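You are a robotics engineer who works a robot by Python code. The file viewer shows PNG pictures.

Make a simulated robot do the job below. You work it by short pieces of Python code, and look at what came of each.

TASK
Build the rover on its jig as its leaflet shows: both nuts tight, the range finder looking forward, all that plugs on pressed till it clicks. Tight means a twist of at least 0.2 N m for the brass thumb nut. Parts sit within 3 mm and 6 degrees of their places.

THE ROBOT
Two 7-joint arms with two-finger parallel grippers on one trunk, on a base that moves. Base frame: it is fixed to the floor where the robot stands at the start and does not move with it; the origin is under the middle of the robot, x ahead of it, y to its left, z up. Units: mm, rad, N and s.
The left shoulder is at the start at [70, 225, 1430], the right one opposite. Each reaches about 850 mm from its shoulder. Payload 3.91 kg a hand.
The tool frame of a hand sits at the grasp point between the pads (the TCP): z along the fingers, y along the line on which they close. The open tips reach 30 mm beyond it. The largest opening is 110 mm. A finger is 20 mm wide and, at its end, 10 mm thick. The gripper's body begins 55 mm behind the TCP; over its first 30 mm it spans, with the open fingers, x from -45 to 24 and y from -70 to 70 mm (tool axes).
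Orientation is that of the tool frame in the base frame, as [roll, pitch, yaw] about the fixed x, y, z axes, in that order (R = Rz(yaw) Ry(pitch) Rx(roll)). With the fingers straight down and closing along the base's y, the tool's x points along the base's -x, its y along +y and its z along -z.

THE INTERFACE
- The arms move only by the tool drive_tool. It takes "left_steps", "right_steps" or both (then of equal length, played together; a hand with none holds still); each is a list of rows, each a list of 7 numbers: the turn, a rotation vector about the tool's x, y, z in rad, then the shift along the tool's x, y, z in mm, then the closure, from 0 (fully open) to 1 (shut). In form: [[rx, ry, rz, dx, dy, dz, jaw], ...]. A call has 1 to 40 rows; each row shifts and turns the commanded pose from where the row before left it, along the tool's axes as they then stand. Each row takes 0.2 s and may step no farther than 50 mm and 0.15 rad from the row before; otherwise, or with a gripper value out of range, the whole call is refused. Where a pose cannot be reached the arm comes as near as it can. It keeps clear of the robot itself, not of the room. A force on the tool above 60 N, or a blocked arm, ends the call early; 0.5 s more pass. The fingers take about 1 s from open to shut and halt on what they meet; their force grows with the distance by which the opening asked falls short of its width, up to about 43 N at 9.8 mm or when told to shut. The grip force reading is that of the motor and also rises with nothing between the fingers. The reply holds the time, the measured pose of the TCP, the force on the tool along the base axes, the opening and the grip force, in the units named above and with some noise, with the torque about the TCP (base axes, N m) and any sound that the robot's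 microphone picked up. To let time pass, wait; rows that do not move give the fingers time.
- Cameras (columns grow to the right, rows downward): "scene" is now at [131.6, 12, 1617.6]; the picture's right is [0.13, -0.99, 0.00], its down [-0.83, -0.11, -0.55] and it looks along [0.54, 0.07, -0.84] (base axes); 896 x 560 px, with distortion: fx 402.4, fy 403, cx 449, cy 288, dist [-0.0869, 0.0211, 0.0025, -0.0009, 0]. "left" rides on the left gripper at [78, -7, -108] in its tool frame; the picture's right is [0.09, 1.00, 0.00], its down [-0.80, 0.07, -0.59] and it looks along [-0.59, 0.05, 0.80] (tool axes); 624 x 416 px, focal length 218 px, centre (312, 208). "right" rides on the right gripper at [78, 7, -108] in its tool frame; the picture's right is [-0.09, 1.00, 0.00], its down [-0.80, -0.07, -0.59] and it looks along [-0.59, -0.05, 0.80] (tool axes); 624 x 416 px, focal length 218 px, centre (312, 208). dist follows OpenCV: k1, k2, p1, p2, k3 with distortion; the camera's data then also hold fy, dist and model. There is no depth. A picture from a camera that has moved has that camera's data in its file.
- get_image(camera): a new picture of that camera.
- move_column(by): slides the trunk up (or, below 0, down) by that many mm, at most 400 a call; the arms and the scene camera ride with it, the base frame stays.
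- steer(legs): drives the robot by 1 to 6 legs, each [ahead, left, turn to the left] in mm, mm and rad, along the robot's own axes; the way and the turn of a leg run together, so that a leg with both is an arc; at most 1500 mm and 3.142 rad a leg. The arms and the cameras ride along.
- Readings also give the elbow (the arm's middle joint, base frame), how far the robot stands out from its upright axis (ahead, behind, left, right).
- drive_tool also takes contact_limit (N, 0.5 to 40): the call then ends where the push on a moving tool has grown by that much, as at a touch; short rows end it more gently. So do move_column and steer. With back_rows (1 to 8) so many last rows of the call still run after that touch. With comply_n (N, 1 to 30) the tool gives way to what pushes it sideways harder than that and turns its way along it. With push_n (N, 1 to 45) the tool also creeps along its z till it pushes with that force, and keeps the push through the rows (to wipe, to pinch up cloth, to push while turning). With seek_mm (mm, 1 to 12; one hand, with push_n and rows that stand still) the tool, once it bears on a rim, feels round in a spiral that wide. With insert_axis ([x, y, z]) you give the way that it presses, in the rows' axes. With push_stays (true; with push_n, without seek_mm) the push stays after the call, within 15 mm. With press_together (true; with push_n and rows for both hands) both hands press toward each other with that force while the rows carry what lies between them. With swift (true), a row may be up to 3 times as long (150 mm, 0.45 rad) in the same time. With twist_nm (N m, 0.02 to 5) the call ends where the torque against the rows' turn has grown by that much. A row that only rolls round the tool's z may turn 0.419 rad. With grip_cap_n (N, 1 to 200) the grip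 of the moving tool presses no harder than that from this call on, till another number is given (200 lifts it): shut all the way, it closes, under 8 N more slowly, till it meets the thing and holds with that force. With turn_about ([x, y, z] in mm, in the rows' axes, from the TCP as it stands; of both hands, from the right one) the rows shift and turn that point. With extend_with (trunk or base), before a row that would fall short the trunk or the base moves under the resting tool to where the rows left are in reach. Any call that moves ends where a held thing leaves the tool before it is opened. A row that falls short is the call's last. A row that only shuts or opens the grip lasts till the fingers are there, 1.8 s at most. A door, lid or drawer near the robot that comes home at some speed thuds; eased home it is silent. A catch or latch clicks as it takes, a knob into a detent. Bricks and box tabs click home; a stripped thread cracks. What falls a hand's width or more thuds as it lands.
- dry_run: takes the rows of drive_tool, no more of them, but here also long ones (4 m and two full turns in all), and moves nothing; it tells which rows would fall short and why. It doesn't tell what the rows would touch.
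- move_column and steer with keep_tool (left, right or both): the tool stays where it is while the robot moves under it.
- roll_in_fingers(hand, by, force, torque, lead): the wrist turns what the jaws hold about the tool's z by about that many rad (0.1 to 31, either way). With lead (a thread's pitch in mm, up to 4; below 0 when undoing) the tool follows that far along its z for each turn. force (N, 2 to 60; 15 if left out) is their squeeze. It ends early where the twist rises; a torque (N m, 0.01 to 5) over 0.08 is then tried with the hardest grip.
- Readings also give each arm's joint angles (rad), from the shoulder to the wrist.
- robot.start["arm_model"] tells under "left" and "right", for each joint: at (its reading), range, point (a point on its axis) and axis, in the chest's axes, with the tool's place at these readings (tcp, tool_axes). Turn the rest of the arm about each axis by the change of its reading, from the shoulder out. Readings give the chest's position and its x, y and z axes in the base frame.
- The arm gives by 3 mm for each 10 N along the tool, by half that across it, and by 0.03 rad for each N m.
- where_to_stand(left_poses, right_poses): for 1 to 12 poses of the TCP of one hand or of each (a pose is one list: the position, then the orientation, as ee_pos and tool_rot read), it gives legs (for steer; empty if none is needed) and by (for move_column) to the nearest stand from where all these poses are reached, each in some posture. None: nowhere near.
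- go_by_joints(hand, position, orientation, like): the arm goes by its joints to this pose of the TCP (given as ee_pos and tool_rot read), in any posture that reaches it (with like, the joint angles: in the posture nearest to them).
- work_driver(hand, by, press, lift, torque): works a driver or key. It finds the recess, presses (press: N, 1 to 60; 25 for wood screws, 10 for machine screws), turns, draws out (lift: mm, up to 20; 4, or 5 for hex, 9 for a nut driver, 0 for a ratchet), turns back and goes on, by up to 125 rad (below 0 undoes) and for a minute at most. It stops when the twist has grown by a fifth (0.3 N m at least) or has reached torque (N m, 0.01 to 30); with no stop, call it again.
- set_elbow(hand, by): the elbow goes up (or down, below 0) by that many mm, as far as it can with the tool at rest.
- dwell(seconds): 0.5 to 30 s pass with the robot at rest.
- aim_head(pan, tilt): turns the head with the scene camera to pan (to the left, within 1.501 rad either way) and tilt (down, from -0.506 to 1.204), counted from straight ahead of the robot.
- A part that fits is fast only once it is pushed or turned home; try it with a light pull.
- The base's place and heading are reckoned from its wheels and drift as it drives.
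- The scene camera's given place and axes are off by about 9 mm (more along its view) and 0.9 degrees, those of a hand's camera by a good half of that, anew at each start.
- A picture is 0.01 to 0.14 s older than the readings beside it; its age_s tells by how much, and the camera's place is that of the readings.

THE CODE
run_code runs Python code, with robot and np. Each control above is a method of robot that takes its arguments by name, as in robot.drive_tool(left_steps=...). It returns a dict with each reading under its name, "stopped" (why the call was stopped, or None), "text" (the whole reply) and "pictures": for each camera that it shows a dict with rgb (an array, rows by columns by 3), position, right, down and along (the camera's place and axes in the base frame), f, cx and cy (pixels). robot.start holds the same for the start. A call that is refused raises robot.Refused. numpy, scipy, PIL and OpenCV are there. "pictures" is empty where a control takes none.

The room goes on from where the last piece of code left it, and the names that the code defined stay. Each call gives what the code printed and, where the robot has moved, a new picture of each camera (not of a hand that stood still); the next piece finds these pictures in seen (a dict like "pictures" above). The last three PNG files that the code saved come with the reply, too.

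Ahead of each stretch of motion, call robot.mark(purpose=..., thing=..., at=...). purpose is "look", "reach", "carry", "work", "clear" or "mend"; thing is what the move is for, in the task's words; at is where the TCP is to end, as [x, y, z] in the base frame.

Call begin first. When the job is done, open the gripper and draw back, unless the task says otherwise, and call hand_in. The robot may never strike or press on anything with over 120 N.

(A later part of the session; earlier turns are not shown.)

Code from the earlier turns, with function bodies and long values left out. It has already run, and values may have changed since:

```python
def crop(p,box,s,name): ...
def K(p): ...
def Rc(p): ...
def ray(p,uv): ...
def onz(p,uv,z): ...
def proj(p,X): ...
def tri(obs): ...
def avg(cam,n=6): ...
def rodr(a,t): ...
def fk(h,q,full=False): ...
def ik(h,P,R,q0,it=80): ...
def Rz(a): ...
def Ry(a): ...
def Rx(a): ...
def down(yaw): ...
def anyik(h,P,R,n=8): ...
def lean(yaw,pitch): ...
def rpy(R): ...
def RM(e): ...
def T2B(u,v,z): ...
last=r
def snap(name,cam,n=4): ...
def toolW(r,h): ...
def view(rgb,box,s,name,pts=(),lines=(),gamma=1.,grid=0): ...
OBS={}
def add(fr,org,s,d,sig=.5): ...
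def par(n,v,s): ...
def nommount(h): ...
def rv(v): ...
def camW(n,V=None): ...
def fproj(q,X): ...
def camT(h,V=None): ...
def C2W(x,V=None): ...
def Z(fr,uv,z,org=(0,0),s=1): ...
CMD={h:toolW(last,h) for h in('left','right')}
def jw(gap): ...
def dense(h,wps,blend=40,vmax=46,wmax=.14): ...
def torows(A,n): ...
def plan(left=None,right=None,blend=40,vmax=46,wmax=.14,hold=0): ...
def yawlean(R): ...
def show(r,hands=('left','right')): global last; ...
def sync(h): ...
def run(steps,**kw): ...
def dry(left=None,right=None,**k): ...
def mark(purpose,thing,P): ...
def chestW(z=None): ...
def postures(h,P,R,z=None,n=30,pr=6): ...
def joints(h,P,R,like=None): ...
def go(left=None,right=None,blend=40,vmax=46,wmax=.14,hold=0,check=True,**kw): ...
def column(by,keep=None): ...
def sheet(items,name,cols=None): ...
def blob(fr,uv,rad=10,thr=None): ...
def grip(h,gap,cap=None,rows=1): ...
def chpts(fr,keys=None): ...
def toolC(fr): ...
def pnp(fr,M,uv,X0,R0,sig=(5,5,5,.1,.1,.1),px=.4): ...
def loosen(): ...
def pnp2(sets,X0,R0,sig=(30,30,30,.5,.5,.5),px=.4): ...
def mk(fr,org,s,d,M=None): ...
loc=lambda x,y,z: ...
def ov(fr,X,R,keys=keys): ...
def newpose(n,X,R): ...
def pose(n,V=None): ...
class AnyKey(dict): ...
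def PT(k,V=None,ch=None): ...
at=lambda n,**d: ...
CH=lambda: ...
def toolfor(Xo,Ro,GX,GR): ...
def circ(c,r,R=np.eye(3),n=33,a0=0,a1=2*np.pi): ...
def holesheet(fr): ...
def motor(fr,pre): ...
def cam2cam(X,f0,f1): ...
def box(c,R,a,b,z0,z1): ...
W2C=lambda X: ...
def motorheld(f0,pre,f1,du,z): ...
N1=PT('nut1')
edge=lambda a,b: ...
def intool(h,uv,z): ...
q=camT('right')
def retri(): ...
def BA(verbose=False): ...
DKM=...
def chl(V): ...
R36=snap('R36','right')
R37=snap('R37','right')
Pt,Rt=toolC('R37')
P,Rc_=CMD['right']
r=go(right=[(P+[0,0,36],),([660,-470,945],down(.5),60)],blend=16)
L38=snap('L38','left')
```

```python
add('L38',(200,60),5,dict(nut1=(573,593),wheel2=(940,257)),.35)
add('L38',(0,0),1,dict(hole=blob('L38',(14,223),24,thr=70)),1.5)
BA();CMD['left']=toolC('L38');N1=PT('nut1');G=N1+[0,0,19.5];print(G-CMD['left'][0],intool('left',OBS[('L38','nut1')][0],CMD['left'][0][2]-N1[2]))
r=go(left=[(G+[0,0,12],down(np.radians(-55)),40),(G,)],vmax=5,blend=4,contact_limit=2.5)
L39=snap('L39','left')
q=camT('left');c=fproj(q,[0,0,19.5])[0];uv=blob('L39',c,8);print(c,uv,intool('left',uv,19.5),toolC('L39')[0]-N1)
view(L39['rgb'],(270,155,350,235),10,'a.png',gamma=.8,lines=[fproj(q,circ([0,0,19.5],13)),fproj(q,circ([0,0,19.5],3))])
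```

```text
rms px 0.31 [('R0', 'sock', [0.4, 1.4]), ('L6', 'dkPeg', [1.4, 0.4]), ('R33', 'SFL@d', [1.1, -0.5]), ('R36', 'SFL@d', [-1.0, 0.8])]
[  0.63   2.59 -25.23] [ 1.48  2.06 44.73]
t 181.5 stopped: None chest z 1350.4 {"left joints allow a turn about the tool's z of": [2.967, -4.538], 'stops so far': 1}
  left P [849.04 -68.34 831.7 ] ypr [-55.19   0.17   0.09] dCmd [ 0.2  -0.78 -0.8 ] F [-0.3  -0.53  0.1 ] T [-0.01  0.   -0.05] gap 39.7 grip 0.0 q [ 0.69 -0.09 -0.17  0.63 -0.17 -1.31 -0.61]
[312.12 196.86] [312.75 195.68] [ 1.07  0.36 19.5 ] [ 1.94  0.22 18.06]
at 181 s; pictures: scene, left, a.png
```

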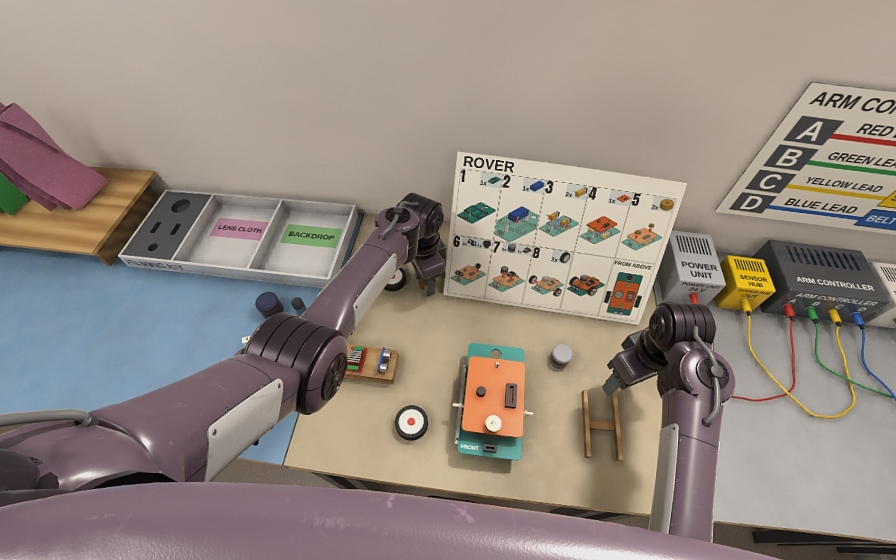

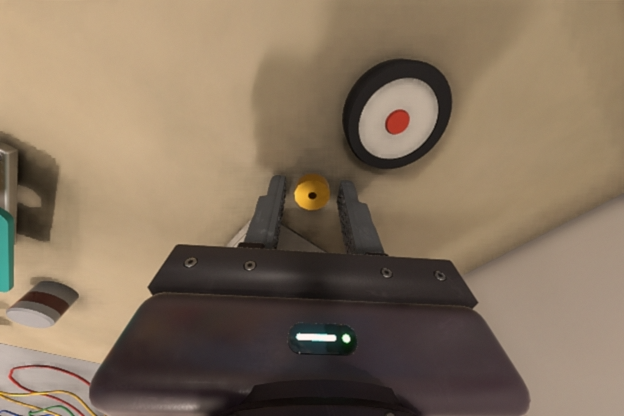

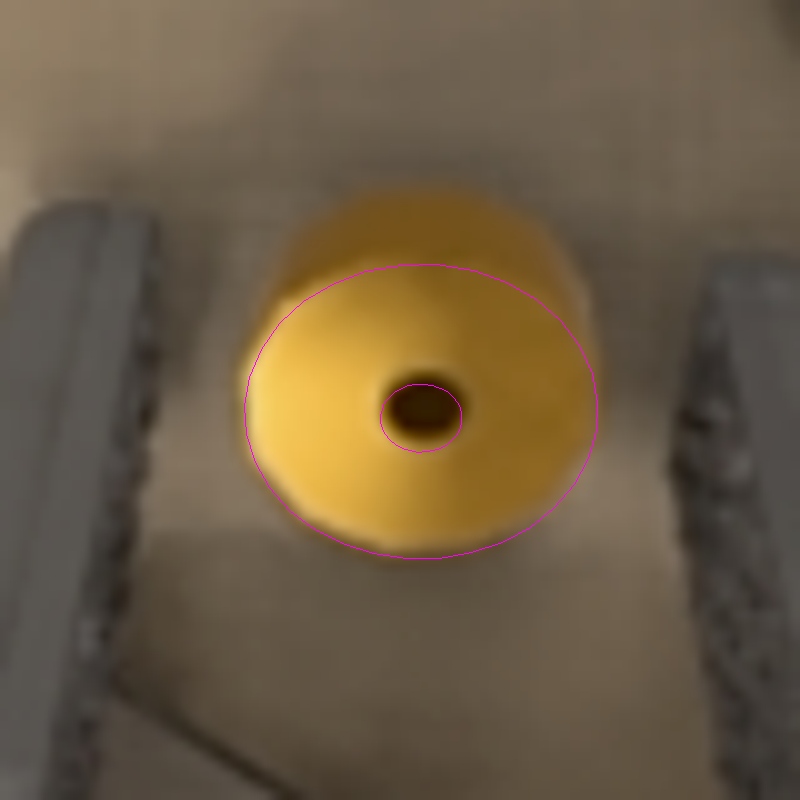

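```python
run({'left_steps':[[0,0,0,1.5,.3,-.8,jw(36)],[0,0,0,0,0,0,1.]]},grip_cap_n=25)
assert 22<last['left_finger_gap']<28
TR_=PT('tipR');mark('carry','brass thumb nut',TR_+[0,0,24])
column(70)
L40=snap('L40','left');uv=blob('L40',c,8);print(uv,intool('left',uv,19.4))
CMD['left']=toolC('L40')
r=go(left=[([780,-90,925],down(-.45)),(TR_+[0,10,55],down(np.radians(55))),(TR_+[0,0,44],)],blend=20)
L41=snap('L41','left')
view(L41['rgb'],(200,70,440,250),5.5,'a.png',gamma=.8,pts=chpts('L41',['tipF','tipR','hole']+[k+'@d' for k in DKM]),lines=[fproj(q,circ([0,0,19.3],13)),fproj(q,circ([0,0,19.3],3))])
```

```text
t 182.8 stopped: None chest z 1350.4 {"left joints allow a turn about the tool's z of": [2.967, -4.712], 'stops so far': 1}
  left P [849.58 -65.67 832.8 ] ypr [-54.73  -0.06  -0.21] dCmd [ 1.35  0.49 -0.5 ] F [ 0.39  0.5  -0.1 ] T [-0.01  0.01  0.  ] gap 24.5 grip 23.1 q [ 0.68 -0.09 -0.17  0.64 -0.17 -1.32 -0.61]
t 184.2 stopped: None chest z 1420.3 {'stops so far': 1}
  left P [847.75 -65.43 900.9 ] ypr [-54.78  -0.06  -0.03] dCmd [-0.47  0.72 -2.4 ] F [ 0.51  0.24 -0.5 ] T [ 0.01 -0.01  0.01] gap 24.5 grip 23.0 q [ 0.68 -0.08 -0.17  0.64 -0.18 -1.32 -0.6 ]
  right P [ 661.24 -468.06  946.  ] ypr [28.53  0.11 -0.15] dCmd [1.24 1.94 1.  ] F [-0.33  0.86 -0.7 ] T [-0.02 -0.    0.  ] gap 59.6 grip 0.1 q [-0.08 -0.06  0.25  1.76 -0.36 -1.67 -0.38]
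[312.8  198.67] [-1.49  0.64 19.4 ]
t 189.0 stopped: None chest z 1419.2 {"left joints allow a turn about the tool's z of": [3.142, 0.0], 'stops so far': 1}
  left P [ 651.12 -234.31  927.8 ] ypr [54.66  0.23 -0.09] dCmd [-1.03 -0.42  0.12] F [-0.99 -0.39 -0.7 ] T [ 0.02 -0.01  0.02] gap 24.5 grip 23.6 q [ 0.16 -0.13 -0.76  1.39  0.58 -1.59  1.14]
at 189 s; pictures: scene, right, left, a.png
```

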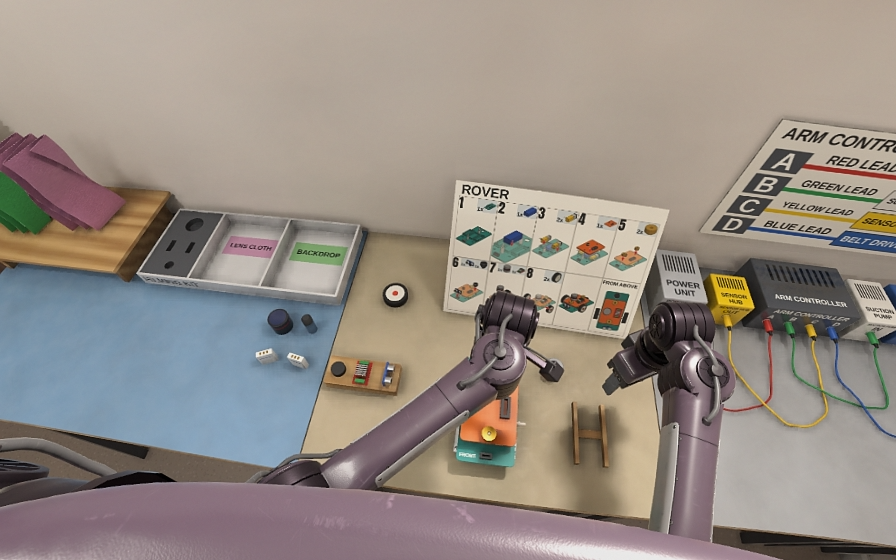

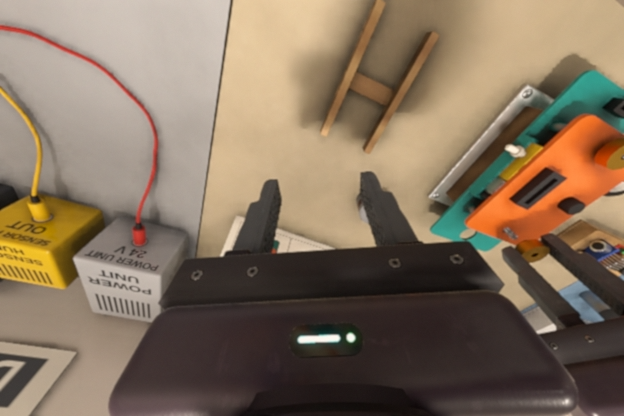

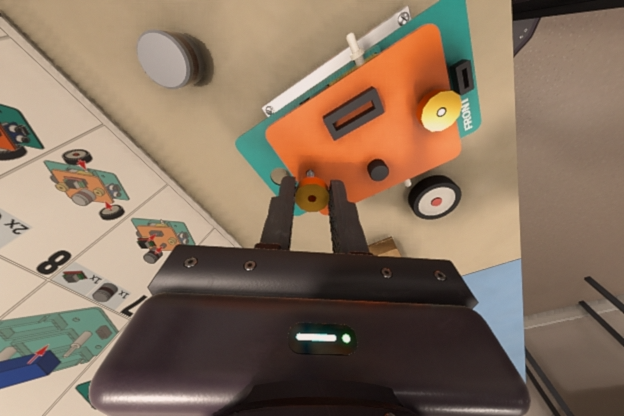

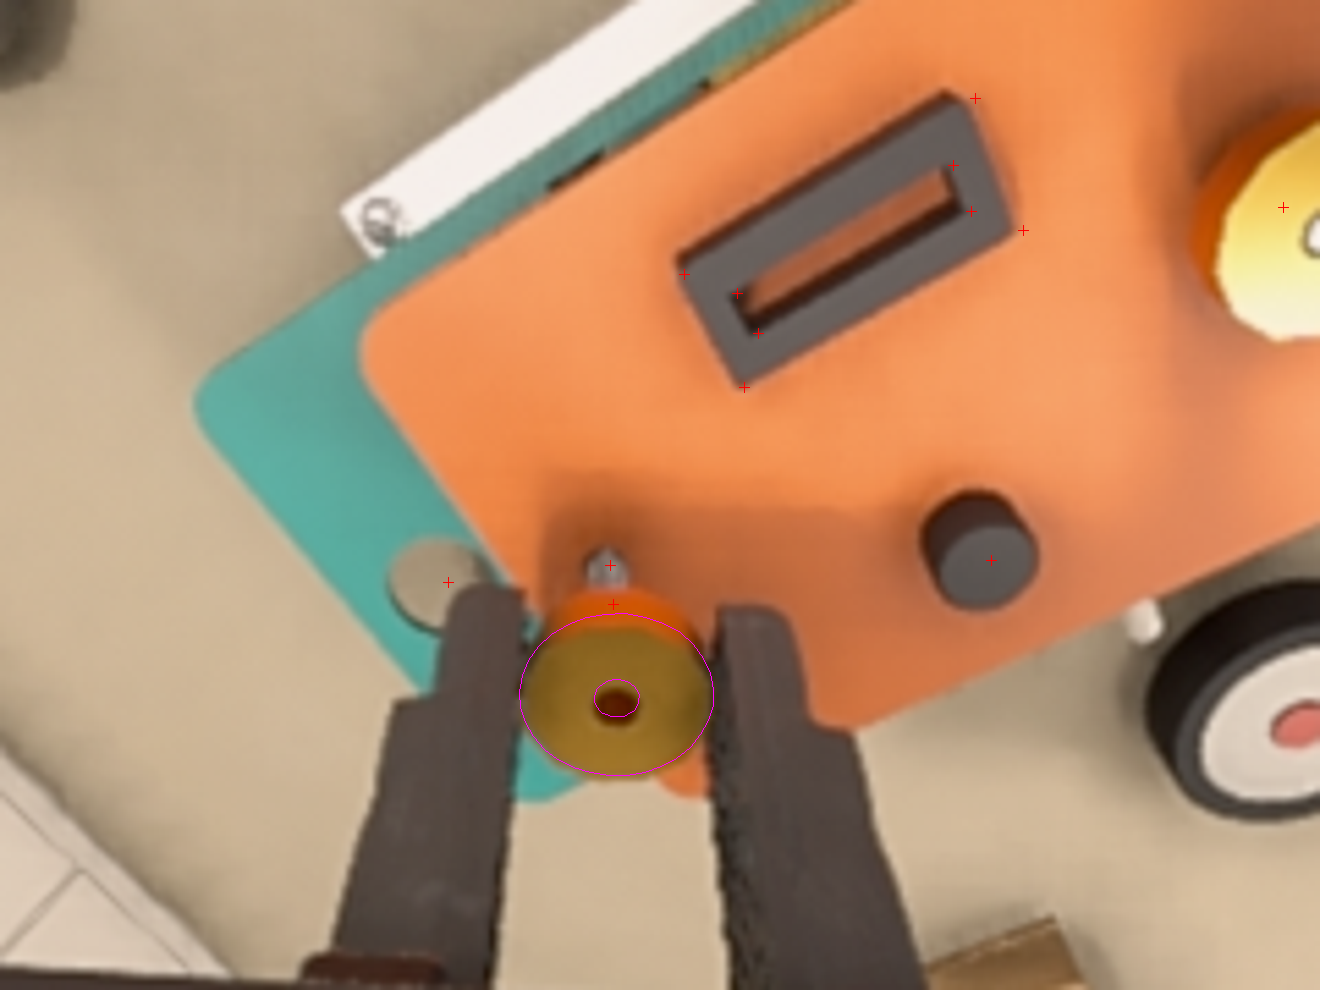

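```python
add('L41',(200,70),5.5,dict(at('d',SFR=(966,102),SFL=(1016,230),SRL=(740,387),SRR=(679,274),TFR=(948,167),TFL=(965,209),TRL=(752,335),TRR=(729,297),Peg=(986,565),HR=(607,568))),.4)
add('L41',(0,0),1,dict(wheel1=blob('L41',(437,202),9)+[.2,.3],tipF=blob('L41',(441,112),5,thr=60),lidar=blob('L41',(162,59),40,thr=30)+[0,1.5]))
BA()
Pt,Rt=toolC('L41');stud=(PT('tipR')+PT('HR@d'))/2;stud[2]=PT('tipR')[2]
e=Pt+Rt@[-1.0,0,32]-stud;print(e,PT('tipR'),PT('HR@d'));assert np.abs(e[:2]).max()<3
P,Rc_=CMD['left']
r=go(left=[(P-[e[0],e[1],3],),(P-e-[0,0,11],)],vmax=1.6,blend=0,contact_limit=4)
L42=snap('L42','left')
view(L42['rgb'],(200,70,440,250),5.5,'a.png',gamma=.8,pts=chpts('L42',['tipF','tipR','hole']+[k+'@d' for k in DKM]),lines=[fproj(q,circ([0,0,19.3],13)),fproj(q,circ([0,0,19.3],3))])
Pt,Rt=toolC('L42');print(Pt+Rt@[-1,0,32]-stud)
```

```text
rms px 0.32 [('L0', 'lidar', [-0.0, 1.3]), ('R0', 'sock', [0.4, 1.4]), ('L6', 'dkPeg', [1.4, 0.4]), ('R33', 'SFL@d', [1.1, -0.6]), ('R36', 'SFL@d', [-1.1, 0.6]), ('L41', 'lidar', [1.2, -0.2])]
[-0.66  1.66 11.08] [ 652.14 -233.9   883.62] [ 652.59 -233.87  870.02]
t 193.0 stopped: stopped in row 16 (left hand): the force on the tool changed by as much as was asked; the commanded pose now lies on the row's line, as far along as the tool got chest z 1419.7 {"left joints allow a turn about the tool's z of": [6.283, 0.0], 'stops so far': 1, 'stopped in row 16 (left hand)': "the force on the tool changed by as much as was asked; the commanded pose now lies on the row's line, as far along as the tool got"}
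  left P [ 652.29 -235.8   907.7 ] ypr [54.66  0.23 -0.21] dCmd [-0.53 -0.24  2.1 ] F [ 1.47  0.53 -0.5 ] T [-0.02  0.04 -0.01] gap 24.5 grip 23.5 q [ 0.14 -0.13 -0.7   1.35  0.29 -1.53  1.37]
[ 0.34 -2.18 -9.12]
at 193 s; pictures: scene, left, a.png
```

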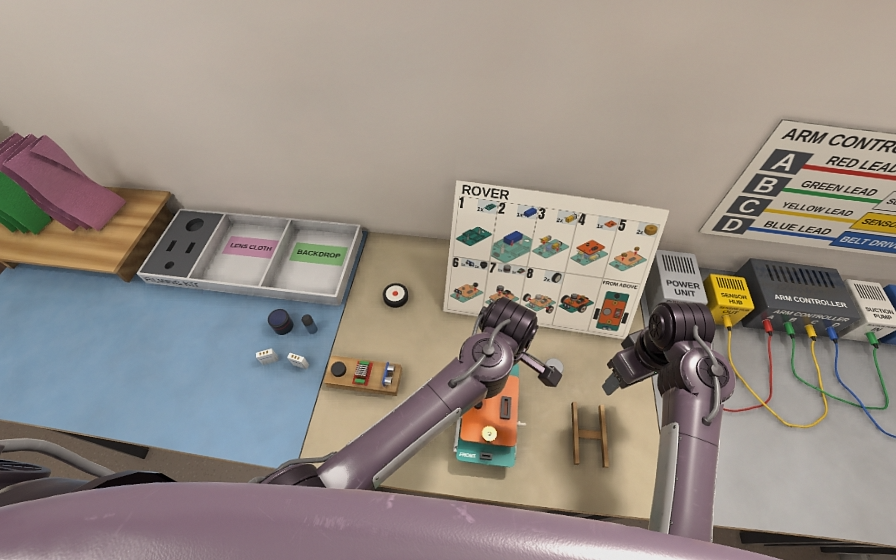

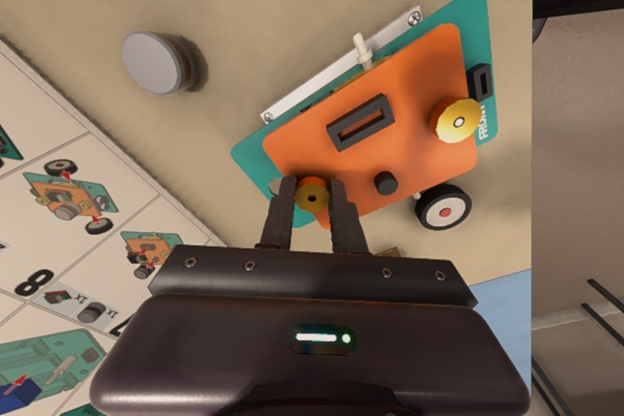

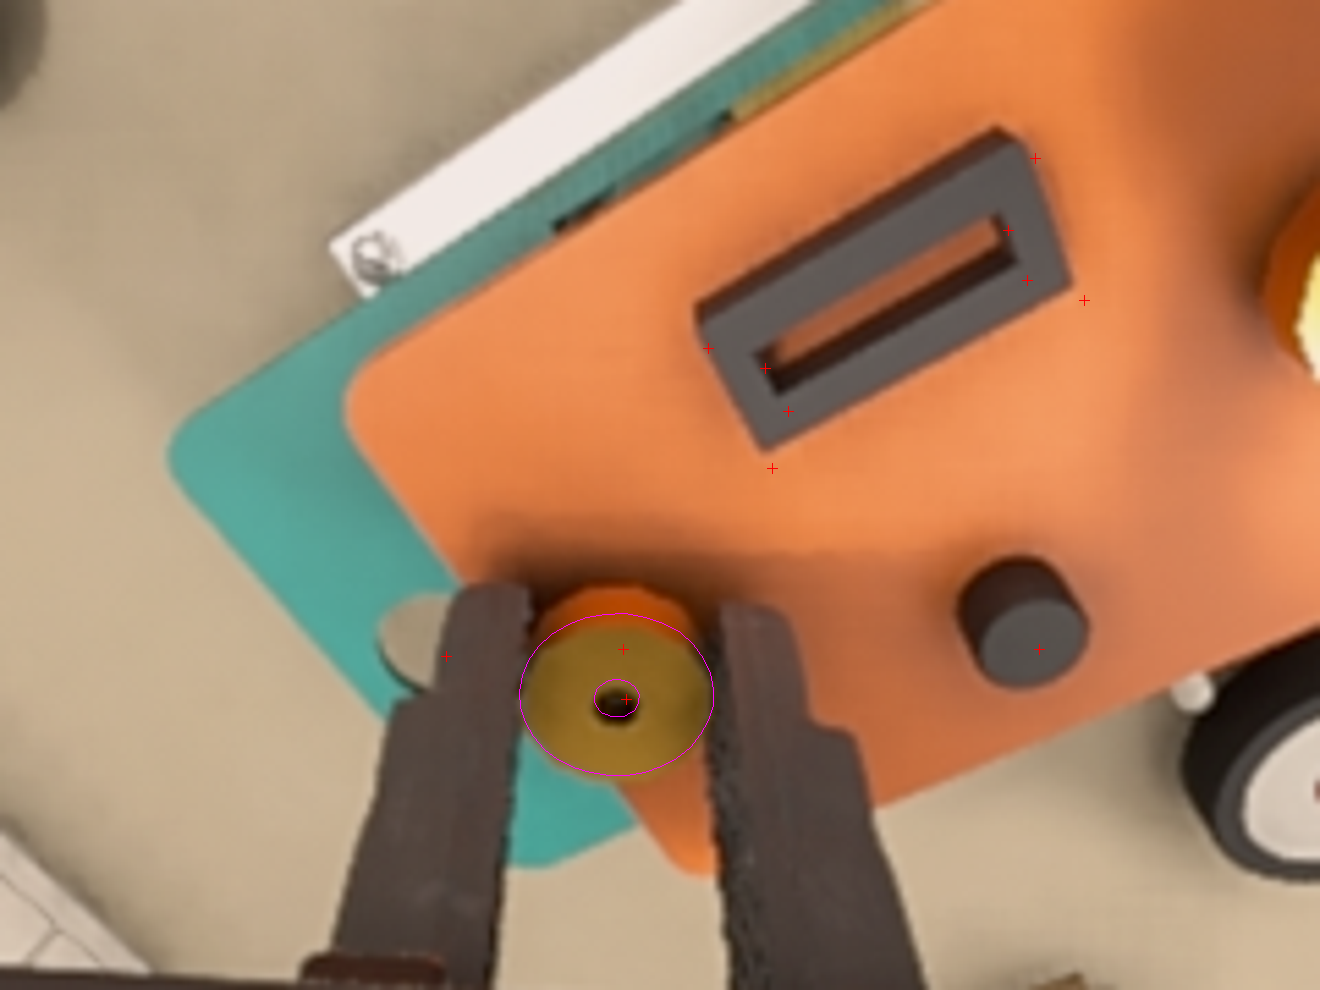

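```python
mark('work','brass thumb nut',CMD['left'][0]-[0,0,4])
run({'left_steps':[[0,0,0,-.8,0,0.2,1.]]})
r=robot.roll_in_fingers(hand='left',by=31,force=15,torque=.33,lead=1.0);show(r,['left']);sync('left')
L43=snap('L43','left');R43=snap('R43','right')
view(L43['rgb'],(200,70,440,250),5.5,'a.png',gamma=.8,lines=[fproj(q,circ([0,0,19.3],13)),fproj(q,circ([0,0,19.3],3))])
Pt,Rt=toolC('L43');print(Pt+Rt@[0,0,32]-stud)
view(R43['rgb'],(450,90,624,290),5.5,'b.png',gamma=.8)
```

```text
t 193.2 stopped: None chest z 1419.8 {"left joints allow a turn about the tool's z of": [6.283, 0.0], 'stops so far': 1}
  left P [ 652.29 -235.8   907.7 ] ypr [54.66  0.17 -0.09] dCmd [-0.46 -0.65  0.2 ] F [-2.48 -0.38 -0.7 ] T [-0.01 -0.02  0.03] gap 24.5 grip 23.5 q [ 0.14 -0.13 -0.7   1.35  0.29 -1.53  1.37]
t 261.6 stopped: the twist at the wrist rose to the torque asked for chest z 1419.8 {'left_mean force': [-0.19, 0.75, 0.07], 'right_mean force': [-0.31, 0.17, -0.6], 'stops so far': 1, 'fingers rolled': 25.953, 'strokes': 11}
  left P [ 651.57 -234.26  905.6 ] ypr [-116.89    0.34    0.49] dCmd [-1.19  0.88 -1.9 ] F [-0.16 -0.15 -0.8 ] T [-0.01 -0.02  0.01] gap 39.3 grip 0.1 q [ 0.74  0.05 -1.21  1.1  -1.33 -0.85  0.3 ]
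[ 0.51 -0.03 -9.7 ]
at 262 s; pictures: scene, left, a.png, b.png
```

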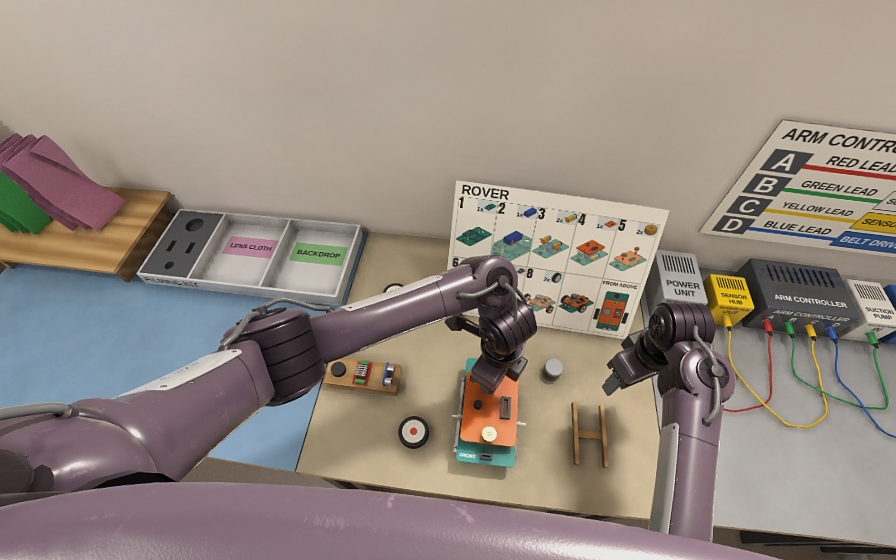

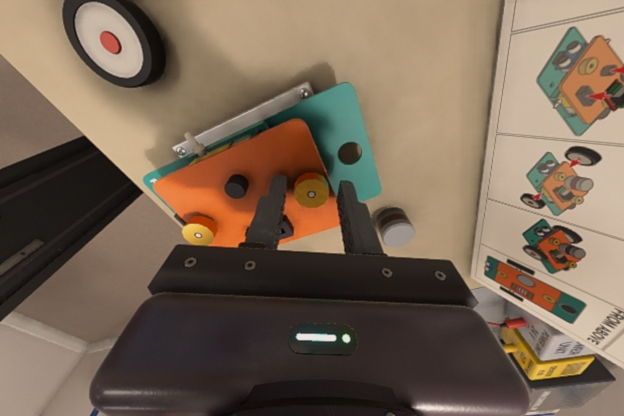

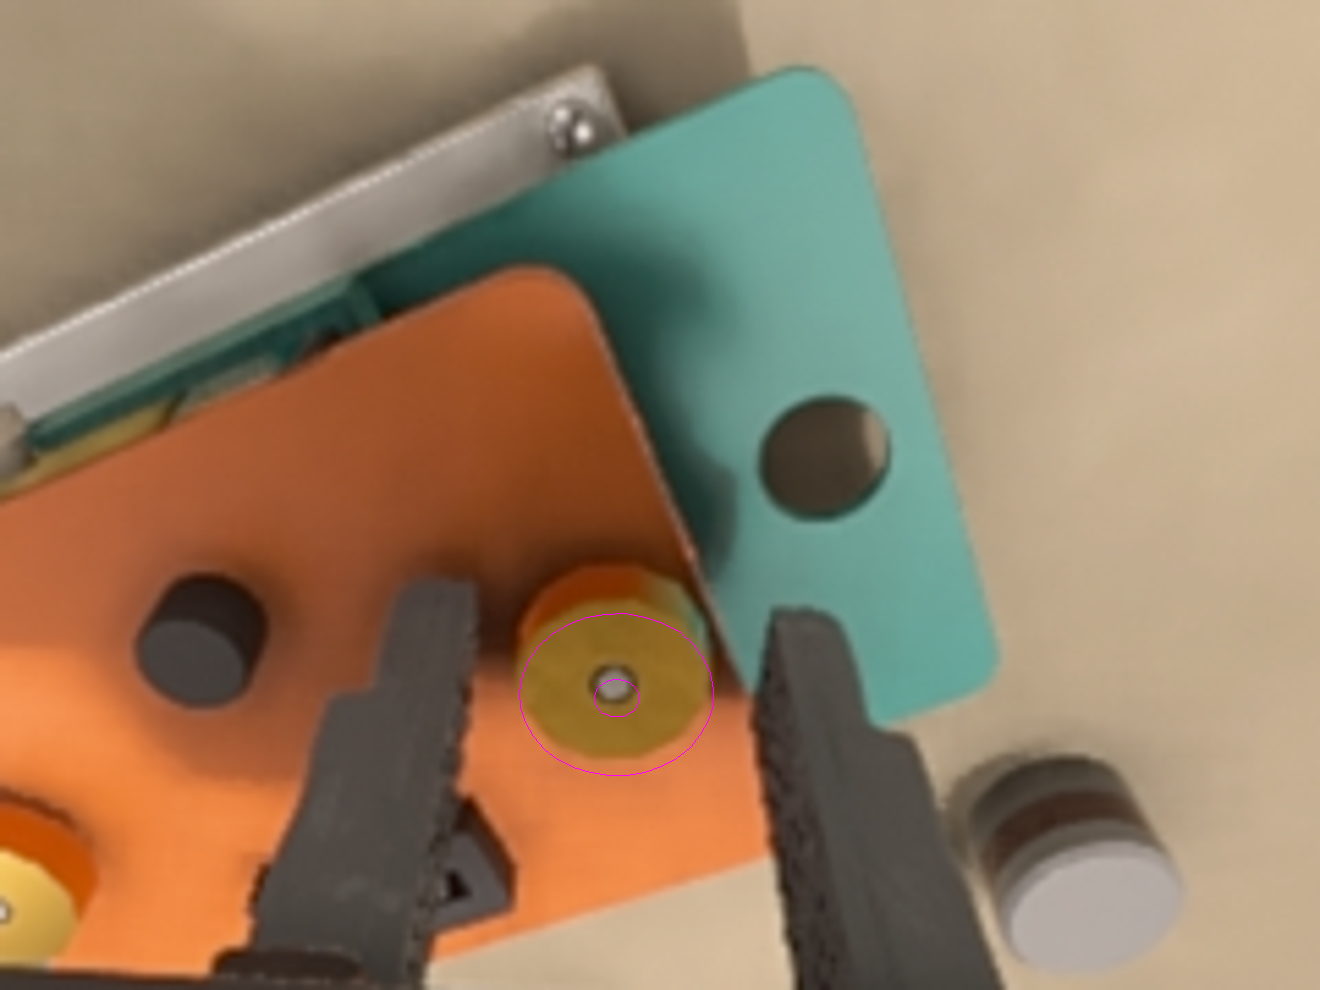

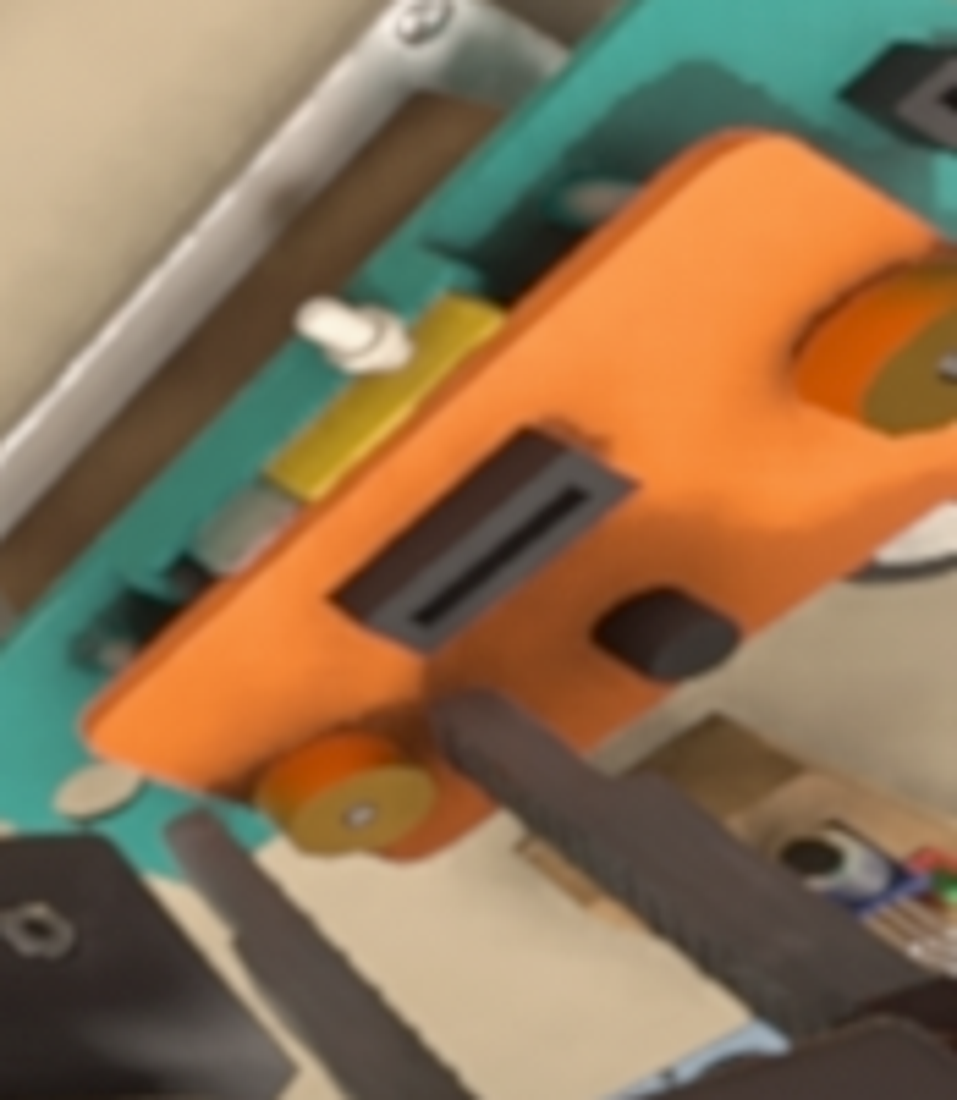

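```python
add('L43',(200,70),5.5,{'hole':(824,460),'tipR':(613,685),'Peg@d':(193,662)},.4);add('L43',(0,0),1,dict(wheel1=blob('L43',(110,42),20)+[0,.3],tipF=blob('L43',(199,236),4,thr=60)))
add('R43',(450,90),5.5,{'Mtip':(313,317),'tipR':(360,815),'SFL@d':(639,484),'SRL@d':(430,654),'Peg@d':(692,649)},.5)
sheet([('L25',(0,15,130,135),5,dict(gamma=.7)),('L26',(0,10,150,120),4.5,dict(gamma=.7)),('L17',(450,165,590,245),5,dict(gamma=.7)),('R36',(505,130,624,225),5.5,dict(gamma=.7))],'a.png',2)
view(L43['rgb'],(500,20,624,260),4,'b.png')
```

```text
at 262 s; pictures: a.png, b.png
```

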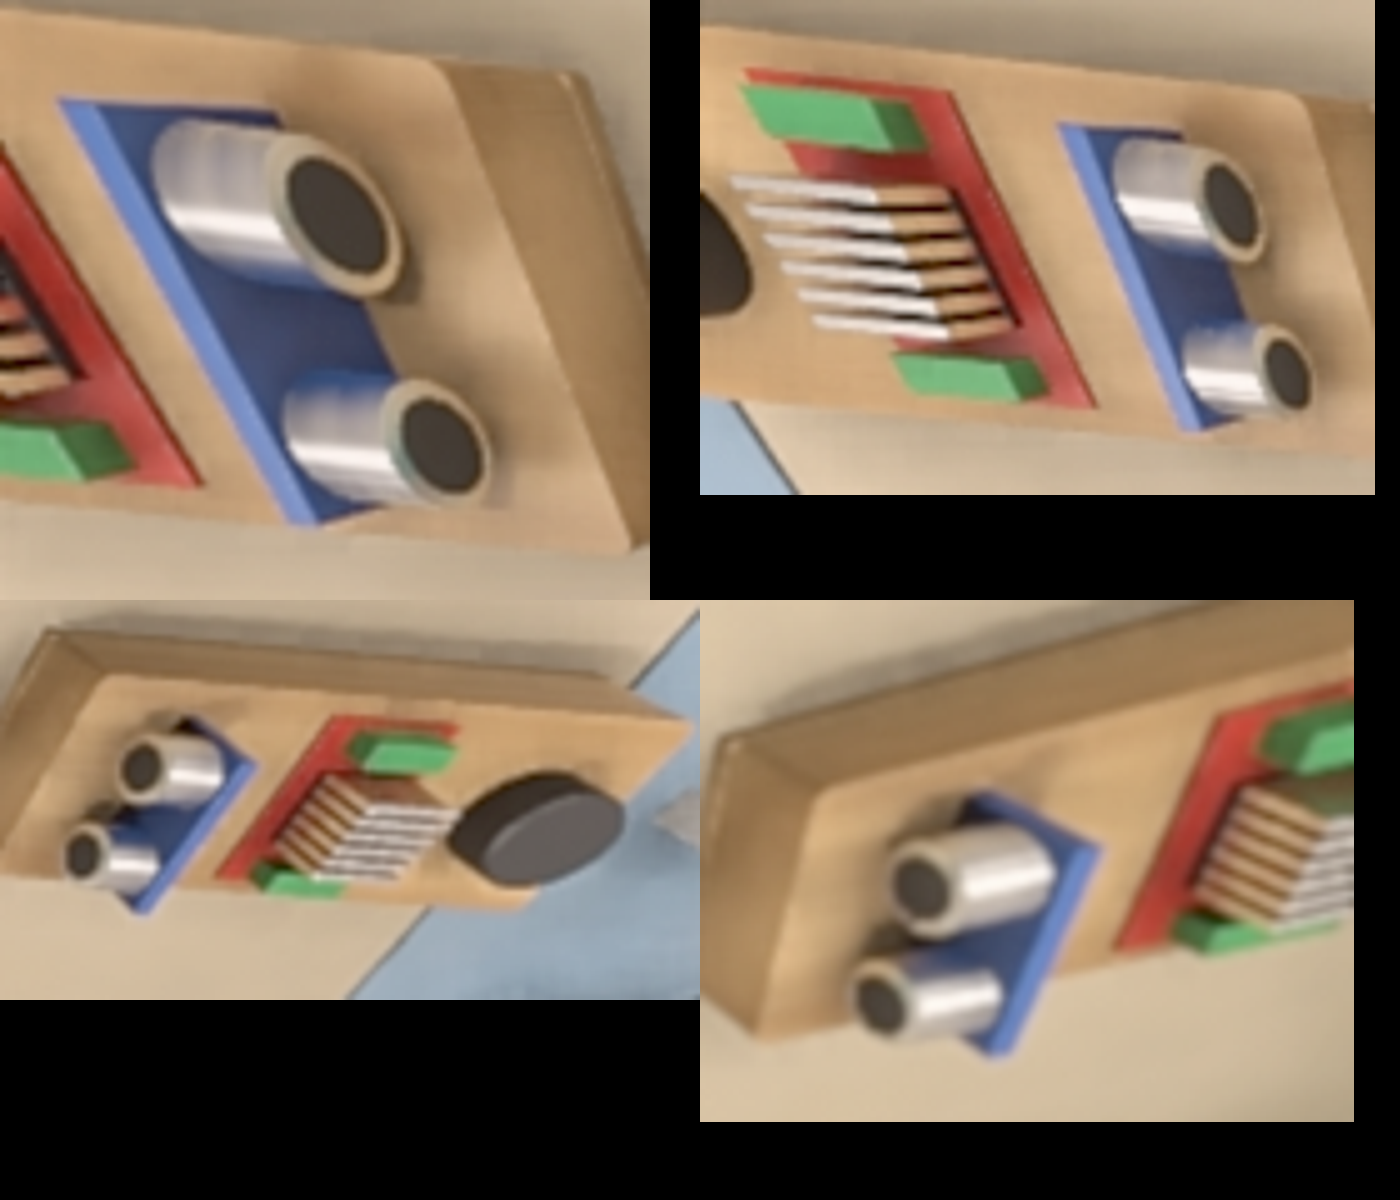

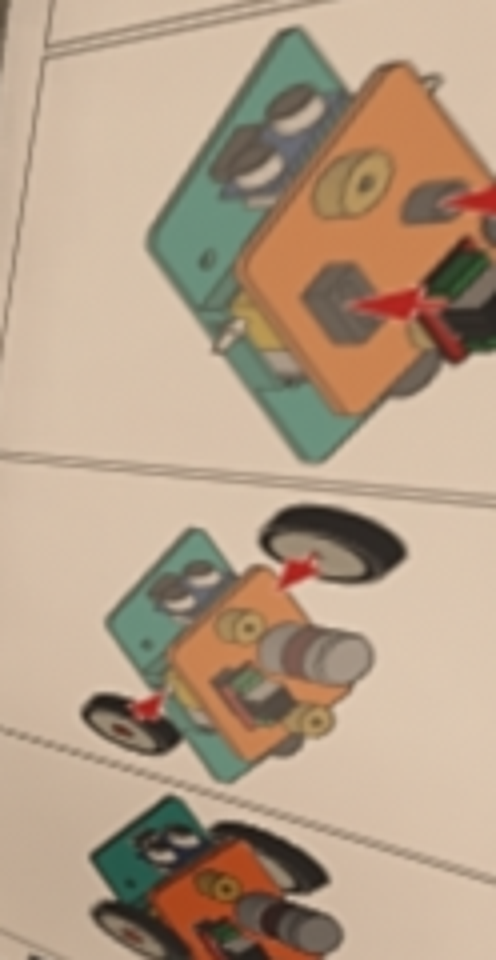

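```python
add('L25',(0,15),5,dict(eyR=(337,214),eyF=(441,445),rbR=(58,98),rfR=(93,101),rbF=(291,525),rfF=(320,527),rfRb=(276,110),pcFR=(200,485)),.6)
add('L26',(-700/4.5,10),4.5,dict(eyR=(1230,206),eyF=(1286,373),rbR=(1058,123),rfR=(1081,125),rbF=(1182,431),rfF=(1203,431),rfRb=(1182,130),pcRL=(743,66),pcRR=(947,89),pcFR=(1093,407),hsRL=(730,175),hsRR=(873,187),hsFR=(949,340),hsFL=(816,327)),.6)
add('L17',(450,45),5,dict(eyF=(141,769),eyR=(83,858),rbF=(259,765),rfF=(246,762),rbR=(146,914),rfR=(133,912),rbFb=(193,715),pcFR=(333,714),pcFL=(461,722),pcRR=(217,876),hsFR=(365,804),hsFL=(461,810),hsRR=(311,879),hsRL=(397,881)),.6)
add('R36',(505-700/5.5,130-600/5.5),5.5,dict(eyF=(921,889),eyR=(881,1005),rbF=(1104,847),rfF=(1085,848),rbR=(1008,1055),rfR=(990,1057),pcFR=(1220,715),pcRR=(1117,950)),.6)
add('L21',(310,0),6,dict(rbF=(608,853),rfF=(616,867),rbR=(907,665),rfR=(916,680),rbFb=(562,805),pcFL=(360,464),pcRL=(698,197),pcRR=(783,423),pcFR=(461,655),hsFL=(494,435),hsRL=(664,313),hsRR=(723,477),hsFR=(567,588)),.6)
import time;t0=time.time();BA();print(time.time()-t0)
for k in 'eyR eyF rbR rfR rbF rfF rfRb rbFb pcFL pcFR pcRL pcRR hsFL hsFR hsRL hsRR caster lidar wheel1 wheel2'.split(): print(k,PT(k))
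for uv in[(572,85),(712,96),(708,139),(568,127),(536,38),(754,60),(738,178),(529,158)]: print(W2C(Z('L16',uv,PT('sock')[2],(200,30),5)))
print(W2C(PT('Mtip')),W2C(PT('Ntip')),W2C(pose('d')[0]))
```

```text
rms px 0.32 [('L0', 'lidar', [-0.1, 1.3]), ('R0', 'sock', [0.4, 1.5]), ('L6', 'dkPeg', [1.4, 0.4]), ('R33', 'SFL@d', [1.2, -0.5]), ('R36', 'SFL@d', [-1.1, 0.6])]
11.316924810409546
eyR [661.59 -36.34 836.53]
eyF [635.59 -36.01 836.42]
rbR [670.86 -20.64 845.93]
rfR [670.96 -23.66 845.5 ]
rbF [626.06 -20.77 846.79]
rfF [625.92 -23.65 846.26]
rfRb [670.88 -24.88 825.66]
rbFb [626.37 -20.67 825.02]
pcFL [622.06  44.01 825.42]
pcFR [622.89  11.8  825.88]
pcRL [672.08  44.55 825.55]
pcRR [672.46  12.67 825.66]
hsFL [636.    39.9  841.76]
hsFR [636.55  16.81 842.3 ]
hsRL [658.15  39.44 841.77]
hsRR [658.59  17.06 842.13]
caster [646.16  77.69 835.23]
lidar [ 714.08 -361.5   830.43]
wheel1 [549.94 -95.78 817.73]
wheel2 [851.69   3.87 818.9 ]
[-85.46  -7.03  10.12]
[-85.87   7.27  10.12]
[-82.26   7.48  10.12]
[-81.95  -7.1   10.12]
[-88.87 -10.96  10.12]
[-89.15  10.97  10.12]
[-79.19  11.23  10.12]
[-78.93 -10.91  10.12]
[-19.68 -69.    11.81] [-19.81  69.27  11.96] [ 0.45  0.25 27.68]
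at 262 s; pictures: none, as the robot has not moved
```

```python
RF=np.mean([PT(k) for k in('rbR','rfR','rbF','rfF')],0);G=RF+[0,0,12.5]
CMD['left']=toolC('L43');P=CMD['left'][0]
mark('reach','range finder',G)
r=go(left=[(P+[0,0,32],),(G+[0,-35,62],down(-np.pi/2),60),(G+[0,0,28],)],blend=16,vmax=36)
L44=snap('L44','left')
RK='eyR eyF rbR rfR rbF rfF rfRb rbFb pcFL pcFR pcRL pcRR hsFL hsFR hsRL hsRR caster'.split()
view(L44['rgb'],(240,10,400,215),6,'a.png',gamma=.8,pts=chpts('L44',RK))
```

```text
t 264.5 stopped: None chest z 1419.4 {"left joints allow a turn about the tool's z of": [4.189, -5.411], 'stops so far': 1}
  left P [646.49 -21.35 887.4 ] ypr [-89.68   0.34   0.09] dCmd [-1.95  0.83  0.77] F [-0.34  0.23  0.  ] T [-0.   -0.01  0.01] gap 58.7 grip 0.1 q [ 0.81  0.67 -1.41  1.5  -1.15 -0.54  0.65]
at 265 s; pictures: scene, left, a.png
```

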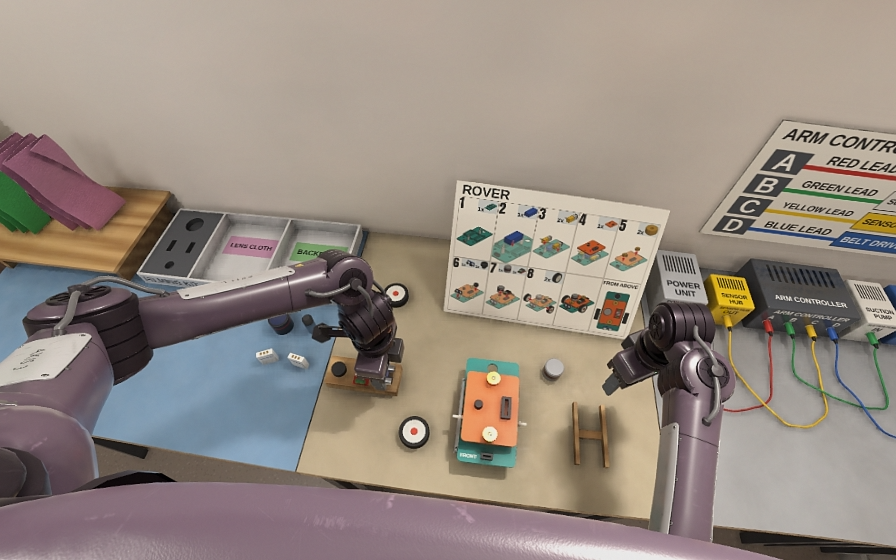

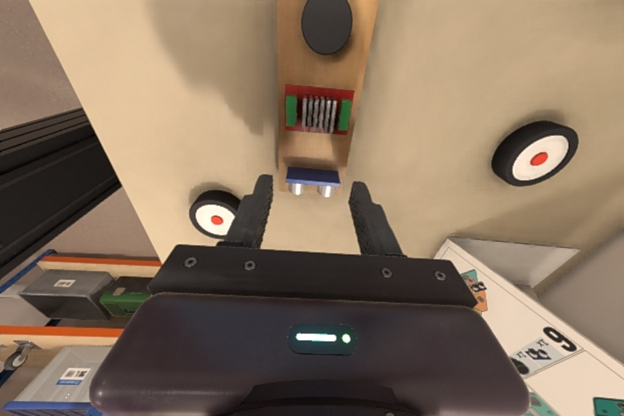

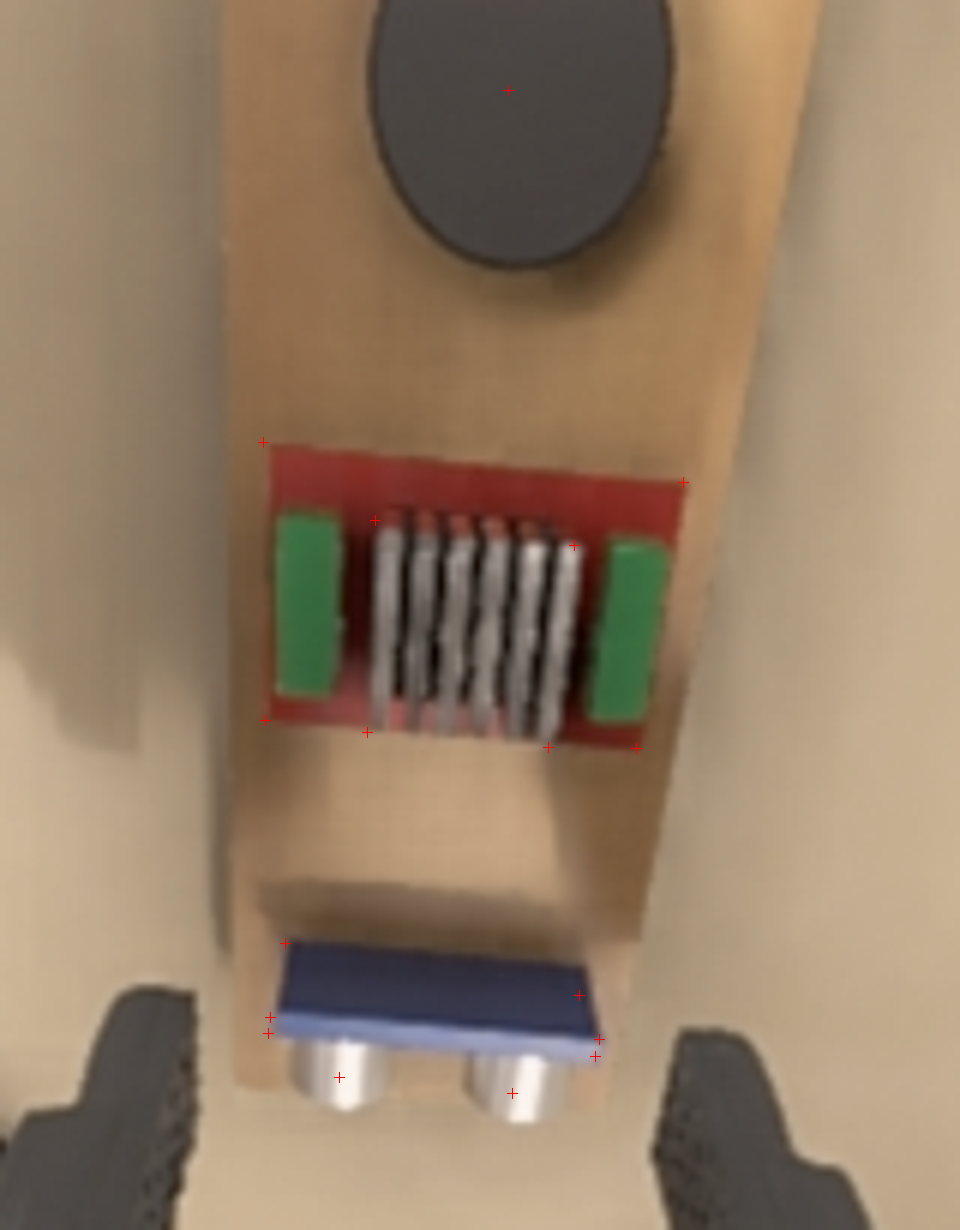

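```python
add('L44',(240,10),6,dict(rbF=(276,1015),rfF=(275,1035),rbR=(602,1038),rfR=(599,1060),rbFb=(290,940),rbRb=(586,964),pcFL=(270,444),pcRL=(687,484),pcRR=(640,749),pcFR=(268,720),hsFL=(379,525),hsRL=(583,544),hsRR=(555,744),hsFR=(369,730)),.45)
add('L44',(0,0),1,dict(wheel1=blob('L44',(217,220),9)+[-.1,.4],wheel2=blob('L44',(539,158),13)+[.2,.3]))
BA()
RF=np.mean([PT(k) for k in('rbR','rfR','rbF','rfF')],0);G=RF+[0,0,12.5]
d=Z('L44',(602,1038),RF[2],(240,10),6)-Z('L44',(276,1015),RF[2],(240,10),6);d2=Z('L44',(586,964),RF[2]-21,(240,10),6)-Z('L44',(290,940),RF[2]-21,(240,10),6)
ry=np.arctan2(*(d+d2)[1::-1]);print(RF,d,d2,np.degrees(ry),PT('rbFb'),PT('rbF'))
CMD['left']=toolC('L44')
r=go(left=[(G+[0,0,18],down(-np.pi/2+ry),56),(G,)],vmax=10,blend=4)
L45=snap('L45','left')
grip('left',0,200)
L46=snap('L46','left')
sheet([('L45',(260,150,370,240),6,dict(gamma=.7)),('L46',(260,150,370,240),6,dict(gamma=.7))],'a.png')
```

```text
rms px 0.32 [('L0', 'lidar', [-0.1, 1.3]), ('R0', 'sock', [0.4, 1.5]), ('L6', 'dkPeg', [1.4, 0.4]), ('R33', 'SFL@d', [1.2, -0.5]), ('R36', 'SFL@d', [-1.1, 0.5])]
[648.52 -22.33 846.19] [44.4   0.41  0.  ] [44.08  0.05  0.  ] 0.2964211119526398 [626.46 -20.55 824.81] [626.17 -20.77 846.69]
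t 265.5 stopped: None chest z 1419.4 {"left joints allow a turn about the tool's z of": [4.189, -5.236], 'stops so far': 1}
  left P [648.52 -23.68 858.2 ] ypr [-89.62  -0.23  -0.03] dCmd [ 0.   -1.35 -0.49] F [-0.48 -0.15 -0.3 ] T [-0.04  0.    0.01] gap 55.9 grip 0.0 q [ 0.78  0.62 -1.44  1.39 -1.07 -0.54  0.59]
t 266.8 stopped: None chest z 1420.4 {'left_mean force': [-0.92, -0.4, 1.35], 'right_mean force': [-0.44, -0.06, 0.19], "left joints allow a turn about the tool's z of": [4.189, -5.236], 'stops so far': 1}
  left P [648.17 -23.76 858.4 ] ypr [-89.79  -0.11   0.03] dCmd [-0.35 -1.44 -0.29] F [-2.34 -0.01  2.7 ] T [-0.   -0.01 -0.02] gap 43.6 grip 42.7 q [ 0.78  0.62 -1.44  1.4  -1.07 -0.55  0.59]
at 267 s; pictures: scene, left, a.png
```

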